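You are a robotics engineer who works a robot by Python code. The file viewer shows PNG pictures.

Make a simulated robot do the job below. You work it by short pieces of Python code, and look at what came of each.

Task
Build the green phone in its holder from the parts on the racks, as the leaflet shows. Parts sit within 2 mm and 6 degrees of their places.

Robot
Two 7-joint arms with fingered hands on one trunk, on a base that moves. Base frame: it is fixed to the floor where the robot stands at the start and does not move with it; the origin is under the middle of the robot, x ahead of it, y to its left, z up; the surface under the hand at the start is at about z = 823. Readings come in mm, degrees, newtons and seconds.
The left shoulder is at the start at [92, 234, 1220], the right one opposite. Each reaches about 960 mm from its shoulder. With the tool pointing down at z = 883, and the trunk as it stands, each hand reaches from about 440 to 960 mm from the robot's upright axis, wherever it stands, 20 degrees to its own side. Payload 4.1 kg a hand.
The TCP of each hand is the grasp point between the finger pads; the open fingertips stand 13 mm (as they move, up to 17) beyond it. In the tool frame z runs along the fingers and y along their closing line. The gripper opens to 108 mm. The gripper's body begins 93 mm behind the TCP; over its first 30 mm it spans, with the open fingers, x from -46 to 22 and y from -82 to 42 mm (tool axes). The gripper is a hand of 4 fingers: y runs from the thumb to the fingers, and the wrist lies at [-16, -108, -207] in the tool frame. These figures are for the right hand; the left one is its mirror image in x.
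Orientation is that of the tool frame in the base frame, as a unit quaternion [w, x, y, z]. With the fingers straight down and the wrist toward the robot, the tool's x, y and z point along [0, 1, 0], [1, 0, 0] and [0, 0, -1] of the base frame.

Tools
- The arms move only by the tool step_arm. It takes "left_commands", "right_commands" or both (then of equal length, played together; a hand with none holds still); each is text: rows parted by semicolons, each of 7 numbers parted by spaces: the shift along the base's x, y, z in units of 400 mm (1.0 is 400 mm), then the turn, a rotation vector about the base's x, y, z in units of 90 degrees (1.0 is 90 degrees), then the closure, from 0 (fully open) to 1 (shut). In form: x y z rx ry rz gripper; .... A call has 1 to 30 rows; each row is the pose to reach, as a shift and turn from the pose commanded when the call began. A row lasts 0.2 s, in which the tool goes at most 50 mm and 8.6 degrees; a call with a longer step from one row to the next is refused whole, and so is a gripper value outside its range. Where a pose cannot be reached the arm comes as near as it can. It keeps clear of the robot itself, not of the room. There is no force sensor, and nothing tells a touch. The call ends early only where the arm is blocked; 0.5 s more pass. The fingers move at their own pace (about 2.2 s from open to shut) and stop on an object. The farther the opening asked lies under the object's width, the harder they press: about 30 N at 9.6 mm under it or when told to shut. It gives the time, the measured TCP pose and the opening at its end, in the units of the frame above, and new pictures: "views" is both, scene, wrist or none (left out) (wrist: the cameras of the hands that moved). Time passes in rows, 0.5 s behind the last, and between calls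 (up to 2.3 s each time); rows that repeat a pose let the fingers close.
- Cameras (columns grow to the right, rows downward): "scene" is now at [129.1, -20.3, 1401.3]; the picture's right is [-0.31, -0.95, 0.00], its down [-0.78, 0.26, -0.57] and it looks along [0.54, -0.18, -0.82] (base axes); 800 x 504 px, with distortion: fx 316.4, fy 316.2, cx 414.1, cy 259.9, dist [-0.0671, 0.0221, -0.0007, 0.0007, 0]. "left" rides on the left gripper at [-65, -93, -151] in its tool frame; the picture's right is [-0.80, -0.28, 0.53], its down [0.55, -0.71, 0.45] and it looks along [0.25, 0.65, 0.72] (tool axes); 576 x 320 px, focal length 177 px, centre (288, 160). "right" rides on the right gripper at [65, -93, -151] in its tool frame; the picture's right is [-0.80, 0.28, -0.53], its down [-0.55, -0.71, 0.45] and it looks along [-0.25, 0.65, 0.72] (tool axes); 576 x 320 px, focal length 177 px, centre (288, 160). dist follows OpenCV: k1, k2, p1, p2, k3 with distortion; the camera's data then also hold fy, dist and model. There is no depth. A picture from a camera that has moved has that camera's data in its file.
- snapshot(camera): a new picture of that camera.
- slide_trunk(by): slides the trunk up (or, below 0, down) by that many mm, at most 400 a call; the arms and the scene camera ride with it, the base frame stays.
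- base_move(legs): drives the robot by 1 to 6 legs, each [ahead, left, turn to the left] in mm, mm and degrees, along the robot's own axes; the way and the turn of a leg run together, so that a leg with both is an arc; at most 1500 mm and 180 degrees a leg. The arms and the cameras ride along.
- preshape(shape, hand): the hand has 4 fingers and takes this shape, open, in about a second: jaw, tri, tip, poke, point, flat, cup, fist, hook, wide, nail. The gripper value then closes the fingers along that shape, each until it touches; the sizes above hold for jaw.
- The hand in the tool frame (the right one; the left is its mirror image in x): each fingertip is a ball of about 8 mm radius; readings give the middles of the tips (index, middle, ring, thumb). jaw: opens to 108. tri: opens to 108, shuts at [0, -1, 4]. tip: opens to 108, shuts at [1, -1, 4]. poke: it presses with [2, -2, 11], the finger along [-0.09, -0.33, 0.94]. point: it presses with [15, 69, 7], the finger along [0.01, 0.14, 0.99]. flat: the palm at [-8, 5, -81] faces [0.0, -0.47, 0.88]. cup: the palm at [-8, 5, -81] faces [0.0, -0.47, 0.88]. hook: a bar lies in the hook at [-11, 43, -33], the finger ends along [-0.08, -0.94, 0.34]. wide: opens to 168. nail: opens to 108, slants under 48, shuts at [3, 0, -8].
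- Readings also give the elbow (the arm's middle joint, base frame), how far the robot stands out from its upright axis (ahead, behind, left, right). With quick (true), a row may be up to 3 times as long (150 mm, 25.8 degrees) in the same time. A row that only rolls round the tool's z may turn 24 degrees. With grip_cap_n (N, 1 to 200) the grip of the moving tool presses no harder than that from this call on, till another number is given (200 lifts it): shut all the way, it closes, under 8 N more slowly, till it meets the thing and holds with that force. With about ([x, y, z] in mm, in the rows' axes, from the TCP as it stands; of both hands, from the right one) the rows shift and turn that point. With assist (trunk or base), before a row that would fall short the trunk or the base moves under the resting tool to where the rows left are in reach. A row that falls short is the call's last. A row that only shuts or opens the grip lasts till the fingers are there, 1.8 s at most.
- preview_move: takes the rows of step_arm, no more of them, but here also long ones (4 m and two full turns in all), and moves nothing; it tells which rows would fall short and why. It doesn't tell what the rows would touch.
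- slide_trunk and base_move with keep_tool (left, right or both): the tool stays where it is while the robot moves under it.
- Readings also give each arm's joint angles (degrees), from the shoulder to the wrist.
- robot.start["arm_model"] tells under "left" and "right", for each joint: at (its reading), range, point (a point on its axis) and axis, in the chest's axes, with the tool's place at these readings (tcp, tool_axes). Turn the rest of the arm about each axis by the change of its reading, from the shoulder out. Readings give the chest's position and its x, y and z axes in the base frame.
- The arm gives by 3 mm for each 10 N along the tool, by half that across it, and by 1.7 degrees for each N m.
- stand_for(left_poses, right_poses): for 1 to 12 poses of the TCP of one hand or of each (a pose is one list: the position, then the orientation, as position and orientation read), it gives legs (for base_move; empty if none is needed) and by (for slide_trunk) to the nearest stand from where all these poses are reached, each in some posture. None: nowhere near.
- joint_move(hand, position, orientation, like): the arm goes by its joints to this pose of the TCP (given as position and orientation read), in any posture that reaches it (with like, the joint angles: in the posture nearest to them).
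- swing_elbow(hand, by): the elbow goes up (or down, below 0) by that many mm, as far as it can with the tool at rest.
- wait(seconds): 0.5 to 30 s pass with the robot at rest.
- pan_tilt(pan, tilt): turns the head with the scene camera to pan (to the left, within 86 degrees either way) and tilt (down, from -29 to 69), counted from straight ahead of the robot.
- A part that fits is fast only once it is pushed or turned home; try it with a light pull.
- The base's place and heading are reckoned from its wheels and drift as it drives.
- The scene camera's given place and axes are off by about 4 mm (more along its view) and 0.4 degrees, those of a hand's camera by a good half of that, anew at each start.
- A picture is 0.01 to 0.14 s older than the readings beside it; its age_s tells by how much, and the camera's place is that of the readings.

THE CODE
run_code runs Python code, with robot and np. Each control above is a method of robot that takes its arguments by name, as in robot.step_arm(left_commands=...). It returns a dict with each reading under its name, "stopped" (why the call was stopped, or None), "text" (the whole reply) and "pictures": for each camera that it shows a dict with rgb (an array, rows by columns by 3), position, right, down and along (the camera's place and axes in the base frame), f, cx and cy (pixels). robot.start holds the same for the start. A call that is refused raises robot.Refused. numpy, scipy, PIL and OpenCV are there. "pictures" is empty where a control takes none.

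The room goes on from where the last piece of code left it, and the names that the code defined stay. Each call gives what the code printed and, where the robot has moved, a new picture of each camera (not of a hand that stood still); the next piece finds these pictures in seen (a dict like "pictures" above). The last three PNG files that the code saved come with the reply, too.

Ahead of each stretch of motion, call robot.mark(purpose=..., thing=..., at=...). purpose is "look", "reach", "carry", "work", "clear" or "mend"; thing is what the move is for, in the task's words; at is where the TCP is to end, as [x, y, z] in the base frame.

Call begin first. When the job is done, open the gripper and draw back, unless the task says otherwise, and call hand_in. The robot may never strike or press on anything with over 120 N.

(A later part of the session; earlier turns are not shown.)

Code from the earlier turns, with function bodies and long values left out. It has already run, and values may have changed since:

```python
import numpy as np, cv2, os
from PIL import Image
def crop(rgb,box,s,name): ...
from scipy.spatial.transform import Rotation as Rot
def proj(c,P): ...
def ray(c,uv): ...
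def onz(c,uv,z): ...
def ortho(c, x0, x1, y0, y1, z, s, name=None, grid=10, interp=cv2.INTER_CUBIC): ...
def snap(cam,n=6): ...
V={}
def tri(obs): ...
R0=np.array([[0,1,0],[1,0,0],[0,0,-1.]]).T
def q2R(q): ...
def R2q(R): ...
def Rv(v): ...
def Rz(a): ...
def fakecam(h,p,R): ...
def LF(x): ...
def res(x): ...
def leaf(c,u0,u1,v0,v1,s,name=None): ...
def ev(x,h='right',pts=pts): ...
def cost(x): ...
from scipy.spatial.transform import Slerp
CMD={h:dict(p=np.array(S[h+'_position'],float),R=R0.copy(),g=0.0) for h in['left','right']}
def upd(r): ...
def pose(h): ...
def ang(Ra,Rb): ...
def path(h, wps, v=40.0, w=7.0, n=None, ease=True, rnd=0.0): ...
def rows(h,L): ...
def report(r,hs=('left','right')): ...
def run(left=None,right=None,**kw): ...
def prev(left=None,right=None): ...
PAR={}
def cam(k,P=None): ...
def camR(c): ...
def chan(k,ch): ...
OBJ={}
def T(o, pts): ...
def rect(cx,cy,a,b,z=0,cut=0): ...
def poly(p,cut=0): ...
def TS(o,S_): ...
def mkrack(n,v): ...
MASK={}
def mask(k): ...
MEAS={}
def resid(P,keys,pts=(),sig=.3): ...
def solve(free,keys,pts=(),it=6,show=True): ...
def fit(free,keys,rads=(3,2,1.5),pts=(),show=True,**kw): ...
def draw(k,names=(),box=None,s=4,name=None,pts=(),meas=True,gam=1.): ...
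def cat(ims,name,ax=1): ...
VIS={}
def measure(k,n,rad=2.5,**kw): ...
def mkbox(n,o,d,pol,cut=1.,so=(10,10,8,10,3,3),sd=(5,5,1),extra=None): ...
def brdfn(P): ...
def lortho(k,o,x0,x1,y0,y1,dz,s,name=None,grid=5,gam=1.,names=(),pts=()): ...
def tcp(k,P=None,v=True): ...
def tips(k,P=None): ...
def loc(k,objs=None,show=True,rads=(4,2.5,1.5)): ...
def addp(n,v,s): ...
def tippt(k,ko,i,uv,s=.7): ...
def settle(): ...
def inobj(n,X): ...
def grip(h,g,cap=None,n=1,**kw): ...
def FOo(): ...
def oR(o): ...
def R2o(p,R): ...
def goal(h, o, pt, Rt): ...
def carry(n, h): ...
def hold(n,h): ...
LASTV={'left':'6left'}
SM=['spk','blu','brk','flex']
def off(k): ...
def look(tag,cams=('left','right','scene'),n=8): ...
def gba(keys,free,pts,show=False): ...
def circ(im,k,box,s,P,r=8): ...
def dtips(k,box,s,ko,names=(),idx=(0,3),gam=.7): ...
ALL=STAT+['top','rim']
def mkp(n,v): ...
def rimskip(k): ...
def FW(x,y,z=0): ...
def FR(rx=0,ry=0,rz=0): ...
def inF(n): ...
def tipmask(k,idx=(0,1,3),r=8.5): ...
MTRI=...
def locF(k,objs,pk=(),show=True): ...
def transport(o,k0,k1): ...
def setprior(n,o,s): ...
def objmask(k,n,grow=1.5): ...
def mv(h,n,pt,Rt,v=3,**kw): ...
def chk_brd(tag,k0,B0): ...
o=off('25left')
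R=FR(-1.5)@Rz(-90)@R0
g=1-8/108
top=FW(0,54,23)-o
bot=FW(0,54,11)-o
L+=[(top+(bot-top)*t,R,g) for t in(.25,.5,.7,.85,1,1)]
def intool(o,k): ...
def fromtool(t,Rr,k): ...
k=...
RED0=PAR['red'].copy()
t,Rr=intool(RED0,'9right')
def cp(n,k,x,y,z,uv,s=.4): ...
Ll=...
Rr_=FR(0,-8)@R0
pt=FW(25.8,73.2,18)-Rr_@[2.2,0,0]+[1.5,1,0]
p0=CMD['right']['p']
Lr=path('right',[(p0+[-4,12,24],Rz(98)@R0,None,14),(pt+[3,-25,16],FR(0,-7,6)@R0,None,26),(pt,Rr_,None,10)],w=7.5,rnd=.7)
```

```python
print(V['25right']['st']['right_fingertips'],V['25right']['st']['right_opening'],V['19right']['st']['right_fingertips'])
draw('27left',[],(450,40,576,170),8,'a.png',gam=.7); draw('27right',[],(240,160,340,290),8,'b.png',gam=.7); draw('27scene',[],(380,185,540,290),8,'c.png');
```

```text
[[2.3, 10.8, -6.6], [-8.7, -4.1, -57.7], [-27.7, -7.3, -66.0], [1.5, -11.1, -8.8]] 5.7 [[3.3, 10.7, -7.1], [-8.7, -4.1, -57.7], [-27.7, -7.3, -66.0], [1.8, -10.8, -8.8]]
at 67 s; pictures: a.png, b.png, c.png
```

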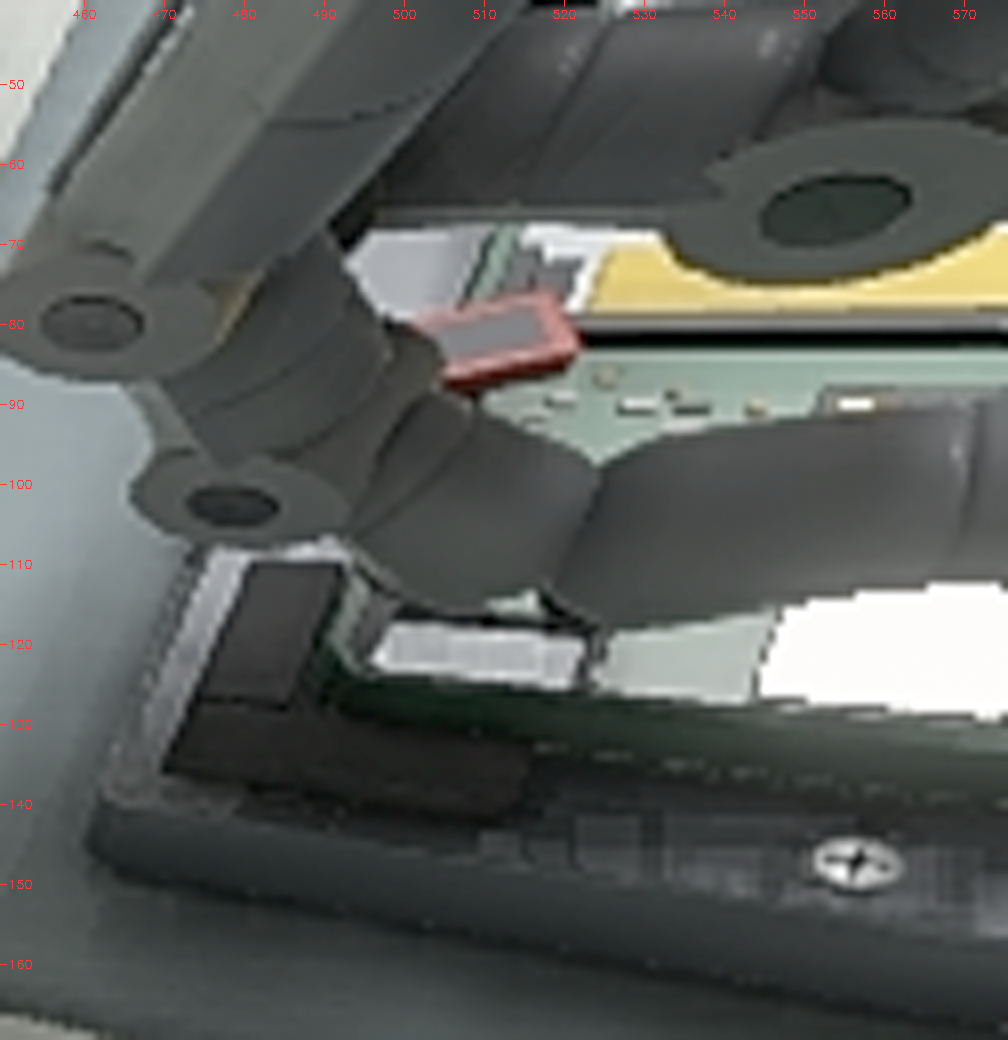

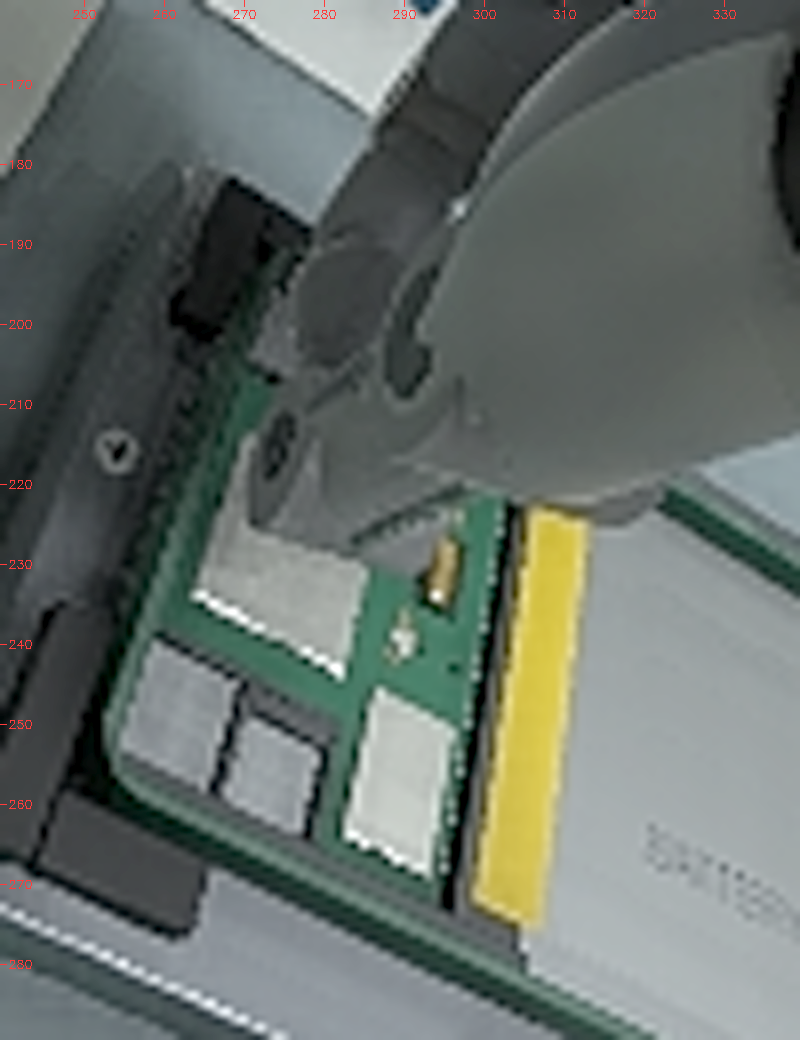

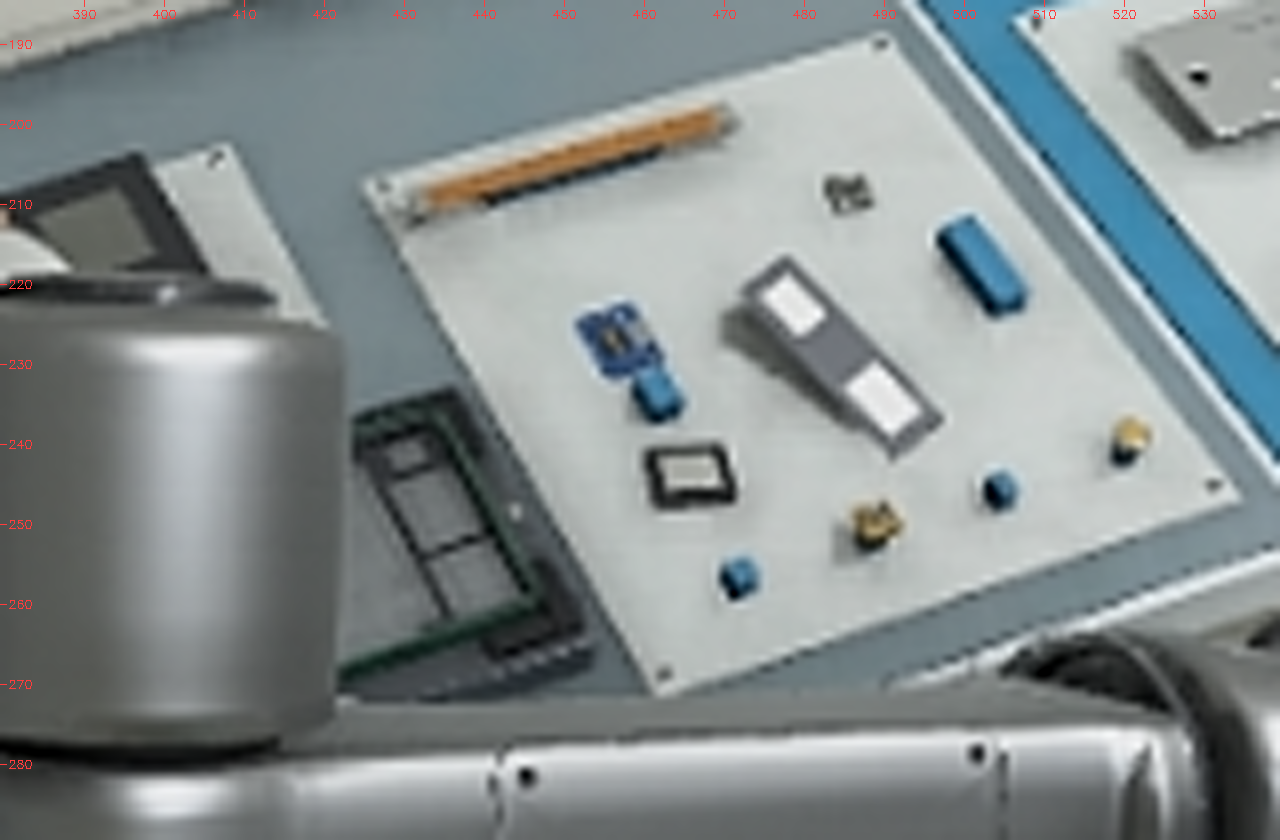

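```python
MASK['27left']=MTRI+[[(445,70),(490,0),(576,0),(576,120),(495,118),(465,105)],[(225,100),(300,160),(320,250),(250,255)]]
fit(['bat','batd'],[(k,'bat') for k in['0scene','0left','0right','1left','4left']],rads=(3,2),show=False); fit(['back','backd'],[(k,'back') for k in['0scene','1left','7left','21left']],rads=(3,2),show=False)
locF('27left',['rA','rB','top','rim'])
MASK['27right']=[[(268,226),(270,212),(276,195),(290,168),(305,140),(330,112),(365,114),(470,165),(576,140),(576,320),(425,320),(420,280),(365,212),(320,228),(295,234)]]
locF('27right',ALL,['psil','pgold','pbat'])
c=cam('27left'); 
for z in (6,8,10): print(z,inobj('frm',onz(c,[(499.5,80),(518.7,75.8),(521.7,82),(503,86.5)],PAR['frm'][2]+z)).round(1).tolist())
o=np.r_[onz(c,[(510.8,81)],PAR['frm'][2]+9)[0],PAR['frm'][3]-90-15,0,0]
setprior('red',o,[3,3,2,15,10,10]); MASK['27left']=[[(490,60),(501,78),(505,84),(503,92),(490,92)]]
P_=[cp('red','27left',1,-1,0,(518.8,75.7)),cp('red','27left',-1,-1,0,(521.8,81.9)),cp('red','27left',-1,-1,1,(520.6,85.5),.7)]
fit(['red'],[('27left','red')],rads=(2,1.5),chunk=3,pts=P_); print(inF('red'))
cat([draw('27left',['red'],(492,68,530,95),18,gam=.8),draw('27left',[],(492,68,530,95),18,gam=.8)],'a.png')
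Image.fromarray(dtips('27left',(470,80,545,130),18,'27right',gam=.55)).save('b.png'); print(inobj('frm',tips('27right')).round(1),off('27right'))
```

```text
n 131 med px 0.059 out 0.01
  v_27left [-0.19  0.39 -0.44  0.08  0.03 -0.04] +- [0.29 0.14 0.18 0.03 0.07 0.03]
n 171 med px 0.131 out 0.0
  v_27right [-0.62 -0.15 -0.19  0.14  0.16 -0.16] +- [0.14 0.17 0.06 0.05 0.04 0.02]
6 [[40.9, 33.8, 6.0], [31.0, 29.4, 6.0], [28.0, 36.2, 6.0], [37.3, 41.0, 6.0]]
8 [[40.9, 35.8, 8.0], [31.1, 31.5, 8.0], [28.2, 38.1, 8.0], [37.3, 42.9, 8.0]]
10 [[40.9, 37.7, 10.0], [31.2, 33.5, 10.0], [28.3, 40.1, 10.0], [37.3, 44.8, 10.0]]
n 17 med px 0.481 out 0.24
  red [536.14 -88.43 846.64 -87.05  -4.84  14.1 ] +- [0.14 1.61 1.68 2.07 2.58 2.28]
[ 33.97  38.31   8.89 -90.39  -4.84  14.1 ]
[[29.9 75.2 23.9]
 [13.9 62.5 71.2]
 [ 9.8 44.9 78. ]
 [17.  74.1 23.9]] [-2.2140135  -0.03505132 -1.97831537]
at 67 s; pictures: a.png, b.png
```

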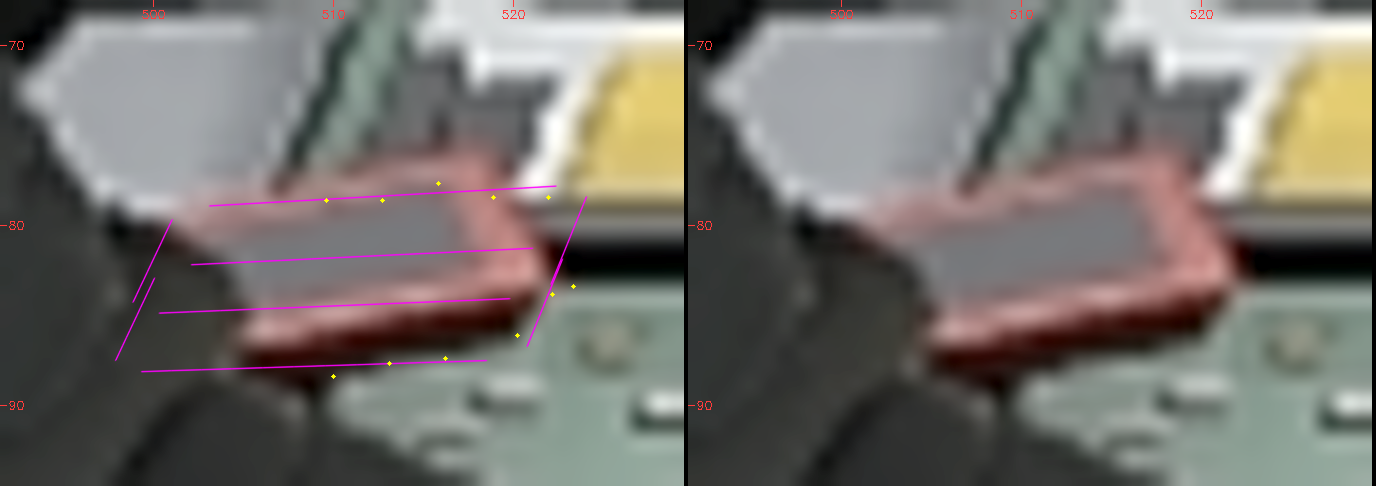

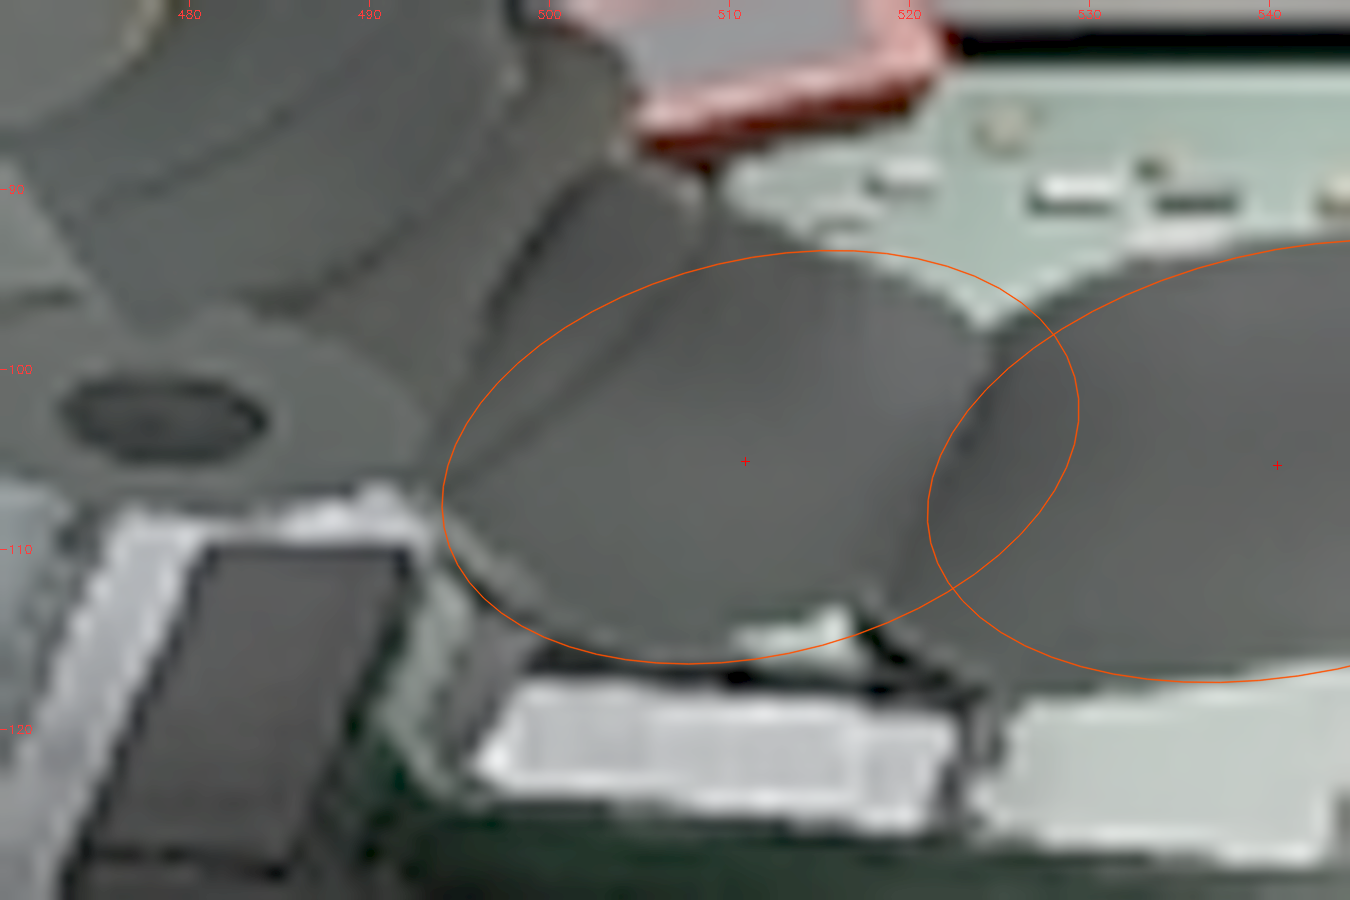

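```python
robot.mark(purpose='mend',thing='red part (slipped onto the rim)',at=list(FW(34.6,38.6,7)))
R=FR()@Rz(24)@Rv([0,-1,0])@R0; pt=FW(34.6,38.6,17)-R@[2.2,-.5,0]-off('27right')
L=path('right',[(pt,R,1-23/108)],v=9,n=6); L=[(p,R_,1-23/108) for p,R_,g in L]
r=run(right=L); settle(); look('28')
MASK['28right']=MASK['3right']; locF('28right',ALL,['psil','pgold','pbat']); MASK['28left']=[[(445,0),(576,0),(576,100),(445,100)],[(225,100),(300,160),(320,250),(250,255)]]+MTRI; locF('28left',['rA','rB','top','rim'])
print(inobj('frm',tips('28right')).round(1),off('28right'))
cat([draw('28left',[],(485,55,540,100),12,gam=.8),draw('28right',[],(265,175,300,220),12,gam=.7)],'a.png');
```

```text
right p [537.8 -92.4 856.9] err [-2.6 -2.6  0.2] rot err [-0.05  0.24 -0.28] open 23.4 tips [[2.9, 20.3, -7.0], [-10.1, -5.0, -52.3], [-27.3, -7.2, -60.5], [0.5, -19.9, -9.5]] 
   q [35.5, 43.8, -57.2, 130.1, 24.3, -77.9, 53.2] elbow [301.9, -461.9, 985.9]
t 68.1 chest [9.1, 3.8, 1203.7] base [-3.6, 2.1, -0.1]
n 198 med px 0.109 out 0.01
  v_28right [-1.26  0.18  1.09  0.   -0.06 -0.09] +- [0.11 0.13 0.06 0.03 0.03 0.01]
n 121 med px 0.051 out 0.02
  v_28left [-0.24  0.37 -0.41  0.09  0.03 -0.05] +- [0.3  0.14 0.18 0.03 0.08 0.03]
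[[53.  47.2 25.9]
 [34.5 24.6 70.7]
 [39.3  7.9 78.8]
 [17.1 28.8 27.7]] [-2.51026954 -0.38670495 -0.45537602]
at 69 s; pictures: scene, right, a.png
```

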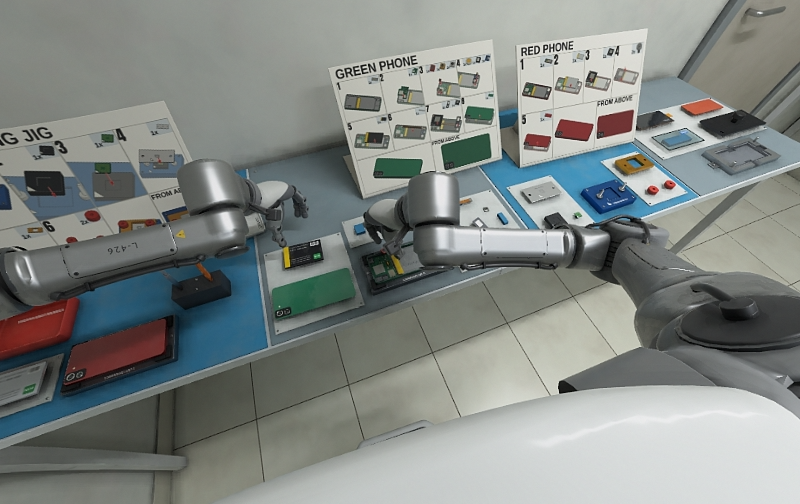

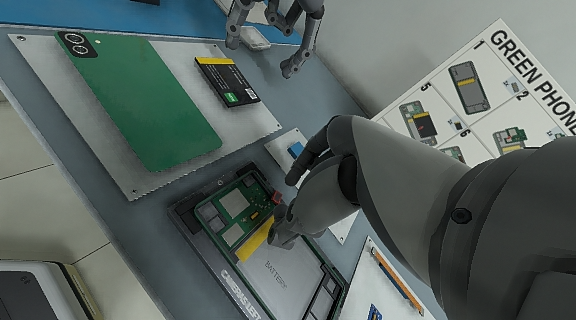

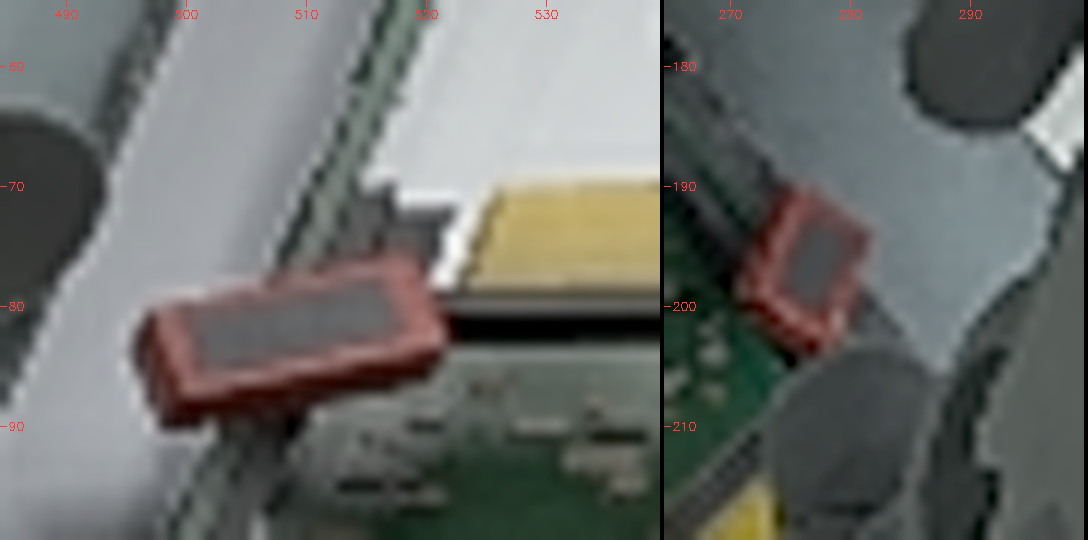

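```python
addp('redx',[5.5,9],1.)
mkbox('red',np.r_[FW(35.5,38.8,9.4),PAR['frm'][3]-66,0,0],[9,12.2,3],('r',1),cut=1,so=(3,3,1.5,10,8,8),sd=(.3,.3,.2),extra=(lambda P:rect(0,0,*P['redx'],0,1),[('r',-1)]*4))
MASK['28left']=[]; MASK['28right']=[[(272,212),(276,204),(286,202),(290,212)]]
fit(['red','redd','redx'],[('28left','red'),('28right','red')],rads=(2,1.5,1.2),chunk=3); print(inF('red'))
print(inobj('red',tips('28right')).round(1))
cat([draw('28left',['red'],(490,68,530,95),16,gam=.8),draw('28right',['red'],(265,184,290,210),16,gam=.7)],'a.png');
```

```text
n 41 med px 0.193 out 0.0
  red [537.26 -86.16 848.71 -62.24  -1.37  -6.01] +- [0.08 0.15 0.17 1.63 2.02 2.67]
  redd [ 8.99 12.32  2.64] +- [0.18 0.16 0.16]
  redx [4.38 8.86] +- [0.22 0.22]
[ 35.22  40.51  10.96 -65.59  -1.37  -6.01]
[[  2.9  18.6  15.1]
 [ 20.3  -8.6  57.7]
 [ 38.3 -11.4  63.9]
 [  4.9 -21.7  15.8]]
at 69 s; pictures: a.png
```

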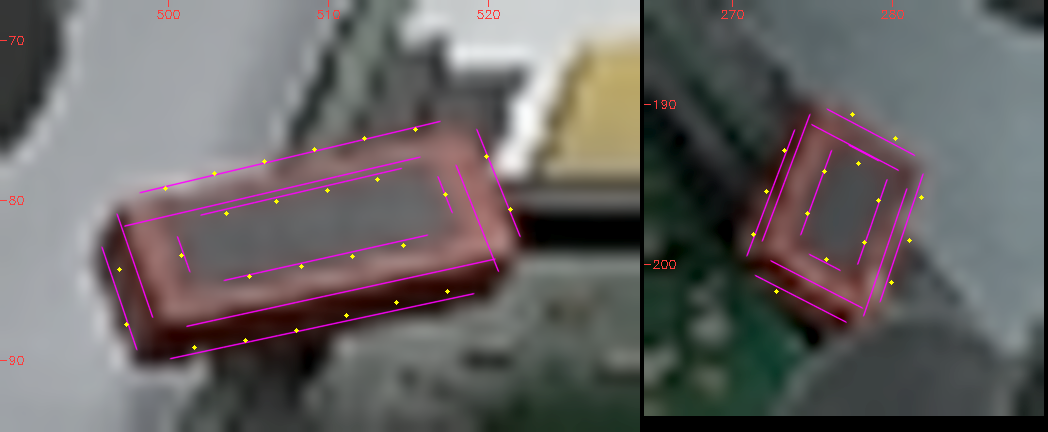

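```python
addp('rim2',[74,162,2,7.8],[2,2,1,2])
def rim2(P):
    a,b,w,h=P['rim2']; return TS(P['frm'],np.concatenate([rect(0,0,a,b,h,9),rect(0,0,a-2*w,b-2*w,h,7)]))
OBJ['rim2']=(rim2,[('g',1)]*4+[('g',-1)]*4); VIS['rim2']=[1]*4+[-1]*4
for k in['28left','28right']: MASK[k]=MASK['3right'] if 'right' in k else [[(445,0),(576,0),(576,60),(530,95),(445,95)]]
rv=['1left','7left','21left','28left','28right','2right','3right','27right','10right']
fit(['rim2'],[(k,'rim2') for k in rv],rads=(2,1.5),thr=1.5)
cat([draw('28left',['rim2'],(455,60,576,165),7,gam=.7),draw('21left',['rim2'],(410,70,490,150),7,gam=.7)],'a.png');
```

```text
n 294 med px 0.121 out 0.01
  rim2 [ 73.82 162.95   2.24   6.97] +- [0.08 0.08 0.07 0.08]
at 69 s; pictures: a.png
```

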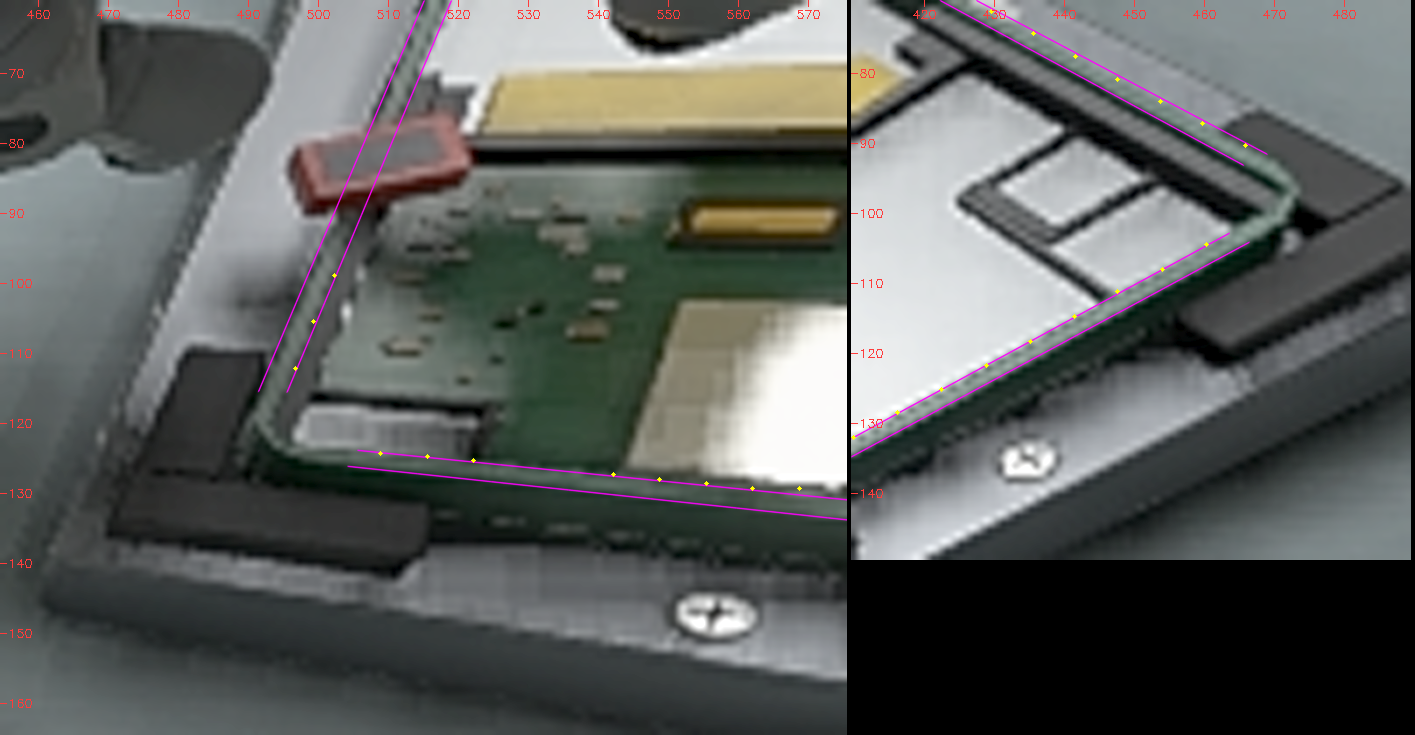

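```python
setprior('red',np.r_[FW(35.2,40.15,10.5),PAR['frm'][3]-65.6,0,0],[1,1,1,5,5,5])
def centre(h,k,target,tpt):
    # command that puts tool point tpt on target, keeping the turn
    p,R=tcp(k); return CMD[h]['p']+(target-(p+R@np.array(tpt,float)))
pn=centre('right','28right',FW(35.2,40.15,7.5+8.6),[2.3,0,-8.25]); p0=CMD['right']['p']; print(pn-p0)
r=run(right=path('right',[(p0+(pn-p0)*[1,1,.5],None,None,5),(pn,None,None,3)]))
look('29',('right',),4); MASK['29right']=MASK['3right']; locF('29right',ALL,['psil','pgold','pbat'],show=False); print(inobj('red',tips('29right')).round(1),off('29right'))
r=grip('right',1.0,5)
r=run(right=path('right',[(CMD['right']['p']+[0,0,4],None,None)],v=2.5))
look('30',('right','left'),8); MASK['30right']=MASK['3right']; locF('30right',ALL,['psil','pgold','pbat'],show=False); MASK['30left']=MASK['28left']; locF('30left',['rA','rB','top','rim'],show=False)
print(inobj('red',tips('30right')).round(1),off('30right'))
cat([draw('30left',['red'],(480,60,540,100),14,gam=.7),draw('30right',['red'],(270,178,298,210),16,gam=.7)],'a.png');
```

```text
[  0.48758279   1.70595921 -10.69278474]
right p [538.2 -88.7 846.5] err [-2.7 -0.6  0.4] rot err [0.11 0.28 0.14] open 23.4 tips [[2.9, 20.3, -7.0], [-10.1, -5.0, -52.3], [-27.3, -7.2, -60.5], [0.5, -19.9, -9.5]] 
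   q [34.8, 43.4, -57.8, 128.9, 23.3, -76.4, 52.5] elbow [297.6, -462.0, 978.6]
t 70.0 chest [9.0, 3.8, 1203.7] base [-3.6, 2.1, -0.1]
[[ -0.1  20.    4.2]
 [ 13.   -6.   49. ]
 [ 30.2  -8.4  57.1]
 [  2.1 -20.2   6.1]] [-2.55666431 -0.90671933 -0.93363531]
right p [537.9 -88.5 846.4] err [-3.  -0.4  0.3] rot err [0.11 0.28 0.14] open 5.9 tips [[3.6, 9.1, -7.6], [-9.0, -3.6, -56.9], [-27.3, -7.6, -65.0], [1.9, -12.3, -9.1]] 
   q [34.8, 43.4, -57.8, 128.9, 23.3, -76.5, 52.5] elbow [297.6, -462.0, 978.6]
t 71.5 chest [8.9, 3.8, 1203.7] base [-3.6, 2.1, -0.1]
right p [539.3 -89.7 849.2] err [-1.6 -1.6 -0.9] rot err [0.11 0.28 0.14] open 5.5 tips [[3.6, 9.1, -7.6], [-9.2, -2.3, -61.1], [-27.5, -5.4, -69.2], [1.7, -12.3, -7.3]] 
   q [35.1, 43.4, -57.6, 129.2, 23.7, -76.9, 52.6] elbow [298.8, -459.0, 982.2]
t 72.2 chest [9.0, 3.8, 1203.7] base [-3.6, 2.1, -0.1]
[[ -1.3   9.    8.3]
 [ 11.7  -3.2  61.6]
 [ 30.   -6.5  69.5]
 [  0.5 -12.4   7.7]] [-2.59723631 -0.40054001 -1.2515965 ]
at 72 s; pictures: scene, right, a.png
```

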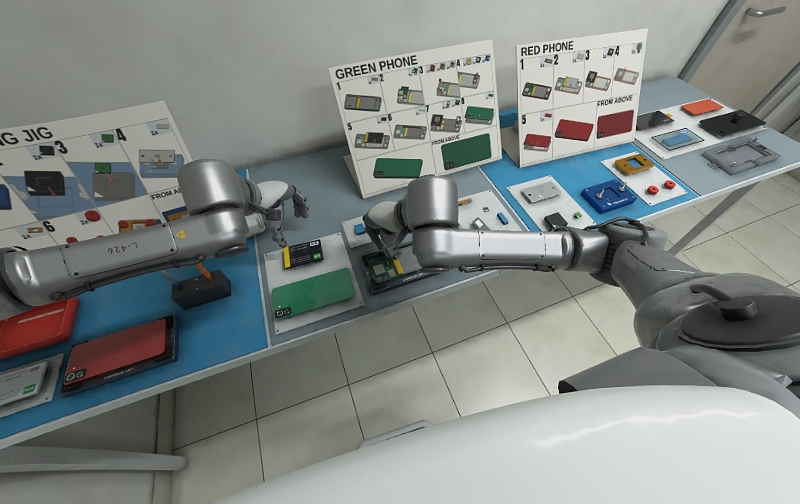

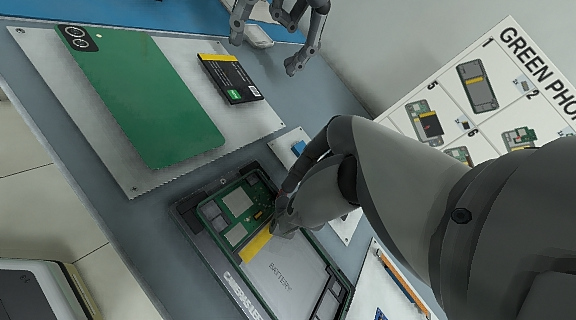

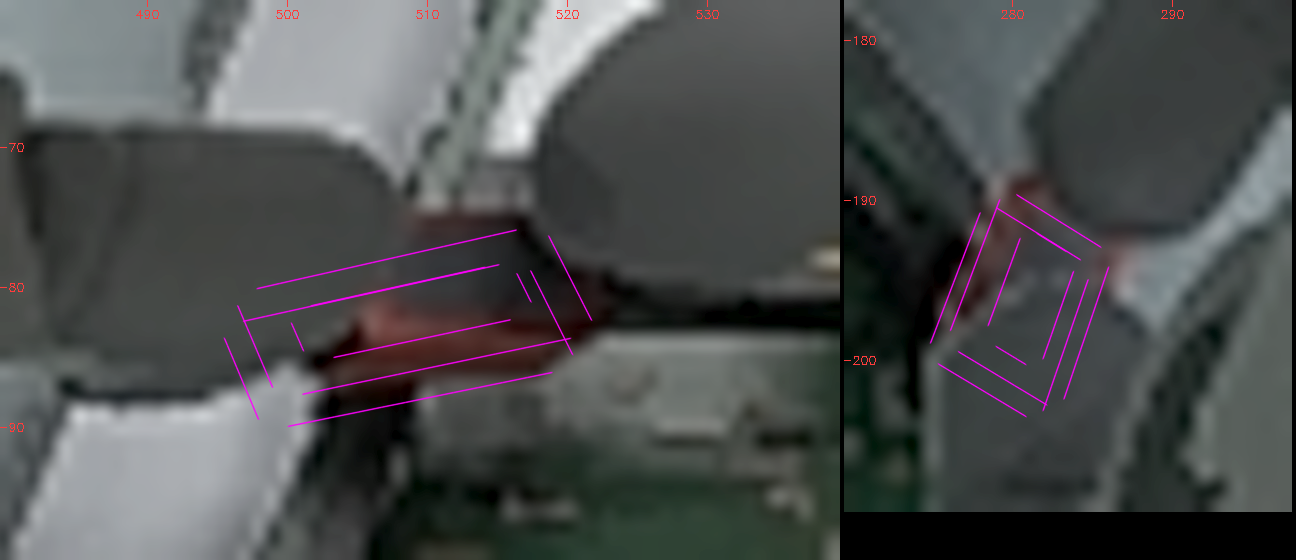

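```python
MASK['30left']=[[(480,60),(509,60),(508.5,77),(505,81),(502,85),(495,88),(480,88)],[(516,60),(540,60),(540,83),(523,83),(520,79),(516,75)]]
MASK['30right']=[[(281,180),(282,189),(285,192),(290,193),(295,180)],[(275,201),(277,198),(281,195),(286,196),(290,200),(290,212),(274,212)]]
setprior('red',np.r_[FW(33.6,39.6,12.5),PAR['frm'][3]-67,12,0],[2,2,2,8,15,8])
fit(['red'],[('30left','red'),('30right','red')],rads=(2,1.5,1.2),chunk=3,thr=2); print(inF('red'),intool(PAR['red'],'30right')[0].round(1),inobj('red',tips('30right'))[[0,3]].round(1))
cat([draw('30left',['red'],(492,66,530,95),18,gam=.55),draw('30right',['red'],(272,182,294,206),22,gam=.55)],'a.png');
cat([draw('30left',[],(492,66,530,95),18,gam=.55),draw('30right',[],(272,182,294,206),22,gam=.55)],'b.png');
```

```text
n 17 med px 0.237 out 0.06
  red [534.22 -85.92 852.05 -67.16  12.86 -15.64] +- [0.27 0.35 0.36 3.76 5.86 3.82]
[ 32.2   40.93  14.3  -70.51  12.86 -15.64] [ 4.2 -2.4 -3.3] [[ 0.6 12.2  1.8]
 [ 4.5 -8.7  4.9]]
at 72 s; pictures: a.png, b.png
```

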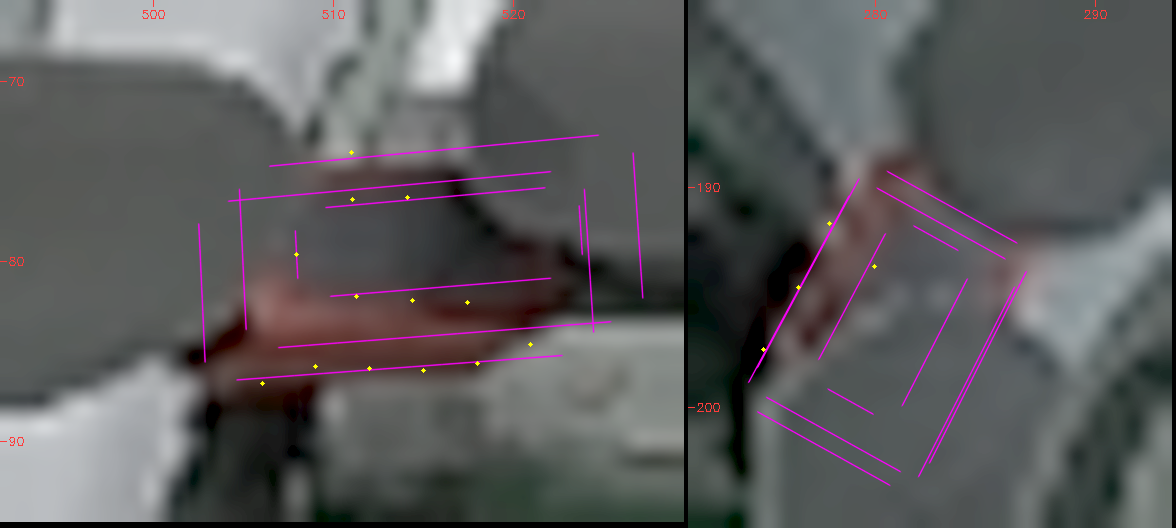

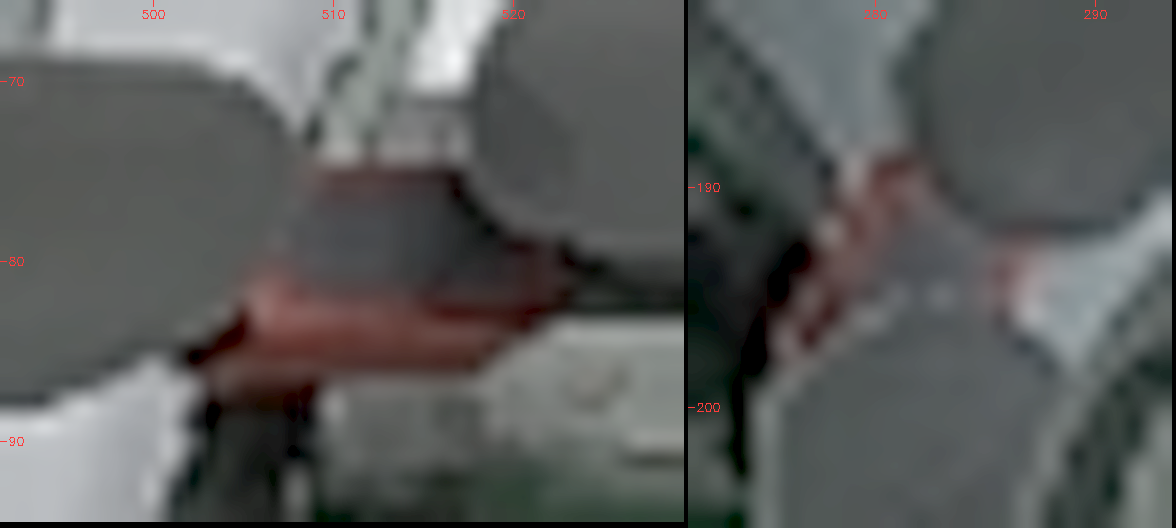

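```python
PAR['redd']=np.array([9,12.2,3.])
P_=[cp('red','30left',-1,1,0,(505.5,83.3),.6),cp('red','30left',-1,1,1,(502.8,87),.6),cp('red','30left',-1,-1,0,(522,82.5),.6),cp('red','30left',-1,-1,1,(518.5,86),.6),
    cp('red','30right',-1,1,0,(280.8,188.3),.5),cp('red','30right',1,1,0,(287.3,193),.6)]
setprior('red',np.r_[FW(33.6,39.6,12.5),PAR['frm'][3]-67,20,0],[3,3,3,10,20,10])
solve(['red'],[],P_); print(inF('red'),resid(PAR,[],P_).round(1))
fit(['red'],[('30left','red'),('30right','red')],rads=(1,),chunk=3,thr=2,pts=P_,skip=(8,9,10,11)); print(inF('red'),intool(PAR['red'],'30right')[0].round(1),inobj('red',tips('30right'))[[0,3]].round(1))
cat([draw('30left',['red'],(492,66,530,95),18,gam=.55),draw('30right',['red'],(272,182,294,206),22,gam=.55)],'a.png');
```

```text
n 12 med px 0.139 out 0.0
  red [536.93 -86.78 850.07 -51.54  27.63   4.28] +- [0.34 0.44 0.63 2.78 1.75 5.67]
[ 34.85  39.91  12.32 -54.88  27.63   4.28] [ 0.1  0.1 -1.  -0.5  0.6  0.4  0.3  0.2 -0.1  1.2  0.6 -1.8]
n 20 med px 0.174 out 0.0
  red [536.96 -86.29 850.64 -51.12  27.41   5.59] +- [0.33 0.28 0.52 2.47 1.6  5.08]
[ 34.91  40.4   12.88 -54.46  27.41   5.59] [ 2.6 -0.2 -1.8] [[ 0.5 10.9  1.1]
 [-2.3 -8.4 10.1]]
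at 72 s; pictures: a.png
```

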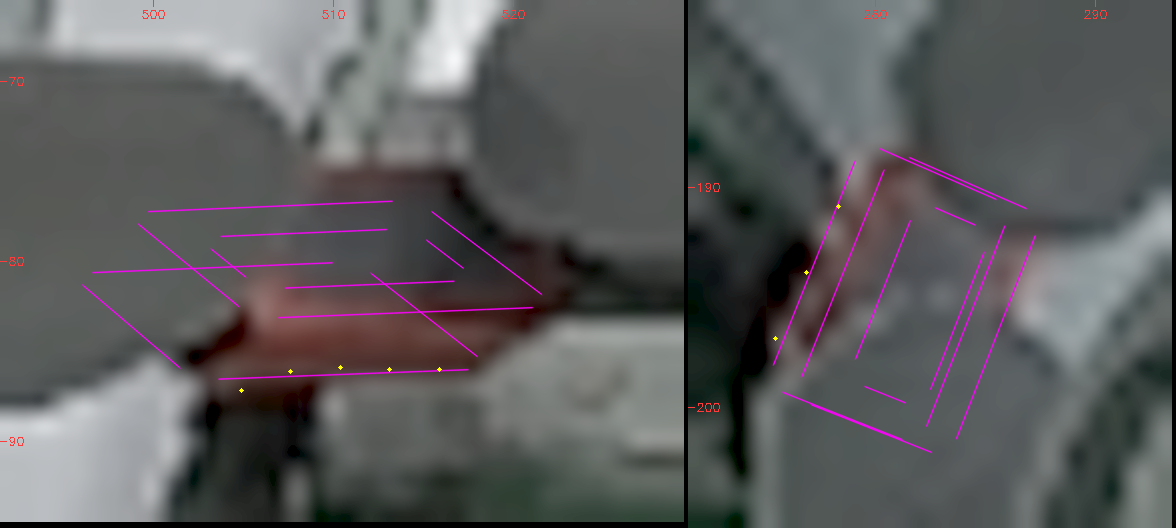

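```python
def lin(k,n,i,uvs,w=1):
    # hand-picked points on segment i
    c=cam(k); A,B=OBJ[n][0](PAR)[i]; a,b=proj(c,[A,B]); d=(b-a)/np.linalg.norm(b-a); nn=np.array([-d[1],d[0]])
    return [(i,float((np.array(q)-a)@d/np.linalg.norm(b-a)),*q,*(nn*w),9) for q in uvs]
# segments: 0:+x side top,1:+y end top,2:-x side top,3:-y end top; 4..7 bottom; 8..11 inner
for it in range(3):
    MEAS['30left','red']=np.array(lin('30left','red',0,[(510,74.3),(516,74.3)])+lin('30left','red',6,[(510,86.5),(517,86.2)])+lin('30left','red',10,[(510,82),(517,82.2)])+lin('30left','red',8,[(511,75.9),(515,75.9)],.6))
    MEAS['30right','red']=np.array(lin('30right','red',6,[(279.2,189.8),(276.3,194)],.7)+lin('30right','red',10,[(281.3,191.3),(279,195)],.7)+lin('30right','red',0,[(287.2,193.5),(286.3,195.5)],.7)+lin('30right','red',8,[(284.8,194.3)],.7))
    solve(['red'],[('30left','red'),('30right','red')],P_,show=it==2)
print(inF('red'),intool(PAR['red'],'30right')[0].round(1),inobj('red',tips('30right'))[[0,3]].round(1))
cat([draw('30left',['red'],(492,66,530,95),18,gam=.55),draw('30right',['red'],(272,182,294,206),22,gam=.55)],'a.png');
```

```text
n 27 med px 0.317 out 0.0
  red [535.49 -86.13 851.56 -60.53  28.09 -15.06] +- [0.25 0.26 0.31 2.14 1.67 2.47]
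[ 33.46  40.64  13.8  -63.88  28.09 -15.06] [ 3.4 -1.4 -2.8] [[ 0.8 11.5 -0.7]
 [ 3.1 -7.8  8.5]]
at 72 s; pictures: a.png
```

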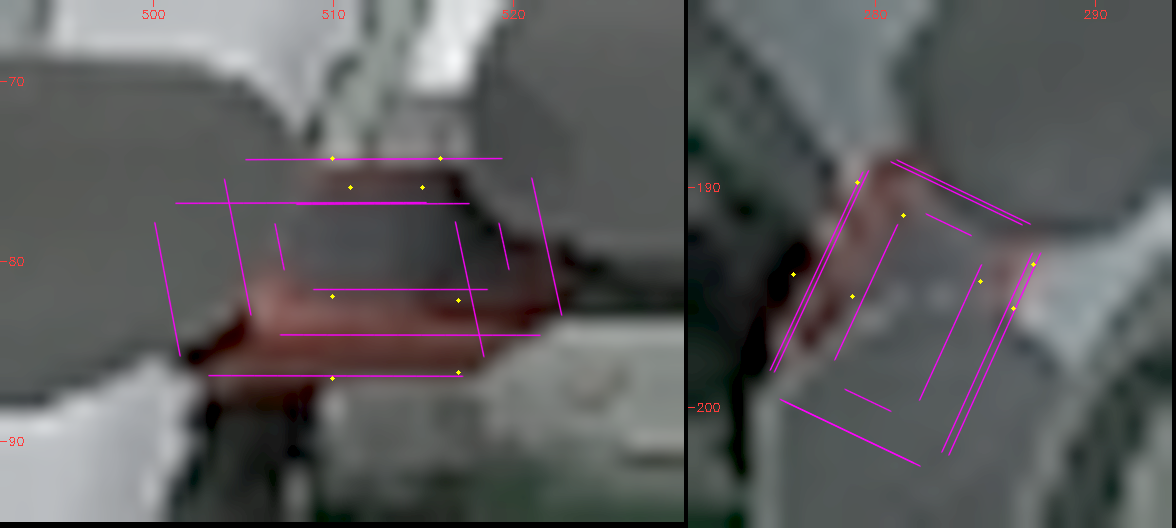

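```python
LASTV['right']='30right'; RED30=PAR['red'].copy()
RT=FR(0,0,-90)@Rv([29,-3,0])
pg,Rg=goal('right',PAR['red'],FW(23.7,73.0,12.5),RT); p0=CMD['right']['p']; print(pg-p0,Rot.from_matrix(Rg@R0.T).as_rotvec(degrees=True))
robot.mark(purpose='carry',thing='red part (step 3)',at=list(pg-[0,0,4]))
r=run(right=path('right',[((p0+pg)/2+[0,0,4],Slerp([0,1],Rot.from_matrix([CMD['right']['R'],Rg]))(.5).as_matrix(),None),(pg,Rg,None)],v=7,w=5,rnd=.8))
look('31',('right','left'),8); MASK['31right']=MASK['3right']; locF('31right',ALL,['psil','pgold','pbat'],show=False); MASK['31left']=[[(445,0),(576,0),(576,125),(445,115)]]; locF('31left',['rA','rB','top','rim'],show=False)
setprior('red',transport(RED30,'30right','31right'),[1,1,1,4,4,6]); print(inF('red'),inobj('frm',tips('31right'))[[0,3]].round(1))
cat([draw('31left',['red','pred'],(490,92,545,135),14,gam=.55,meas=False),draw('31right',['red','pred'],(268,180,296,210),20,gam=.55,meas=False)],'a.png');
cat([draw('31left',[],(490,92,545,135),14,gam=.55),draw('31right',[],(268,180,296,210),20,gam=.55)],'b.png');
```

```text
[-12.79317804  31.43471512  -1.91159851] [11.61350486 -1.19555272  4.12636343]
right p [525.9 -56.8 847.5] err [-2.2 -0.1 -0.6] rot err [-0.24 -0.12  0.08] open 4.6 tips [[3.2, 10.0, -6.5], [-9.2, -2.3, -61.1], [-27.7, -5.2, -70.3], [1.3, -12.1, -9.0]] 
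   q [28.8, 33.7, -55.5, 129.4, 10.8, -87.1, 73.8] elbow [278.9, -411.0, 927.1]
t 74.1 chest [8.8, 4.0, 1203.3] base [-3.6, 2.1, -0.1]
[ 24.67  73.94  12.59 -90.15  29.22  -3.25] [[35.9 73.1 16.5]
 [13.8 70.5 18. ]]
at 74 s; pictures: scene, right, a.png, b.png
```

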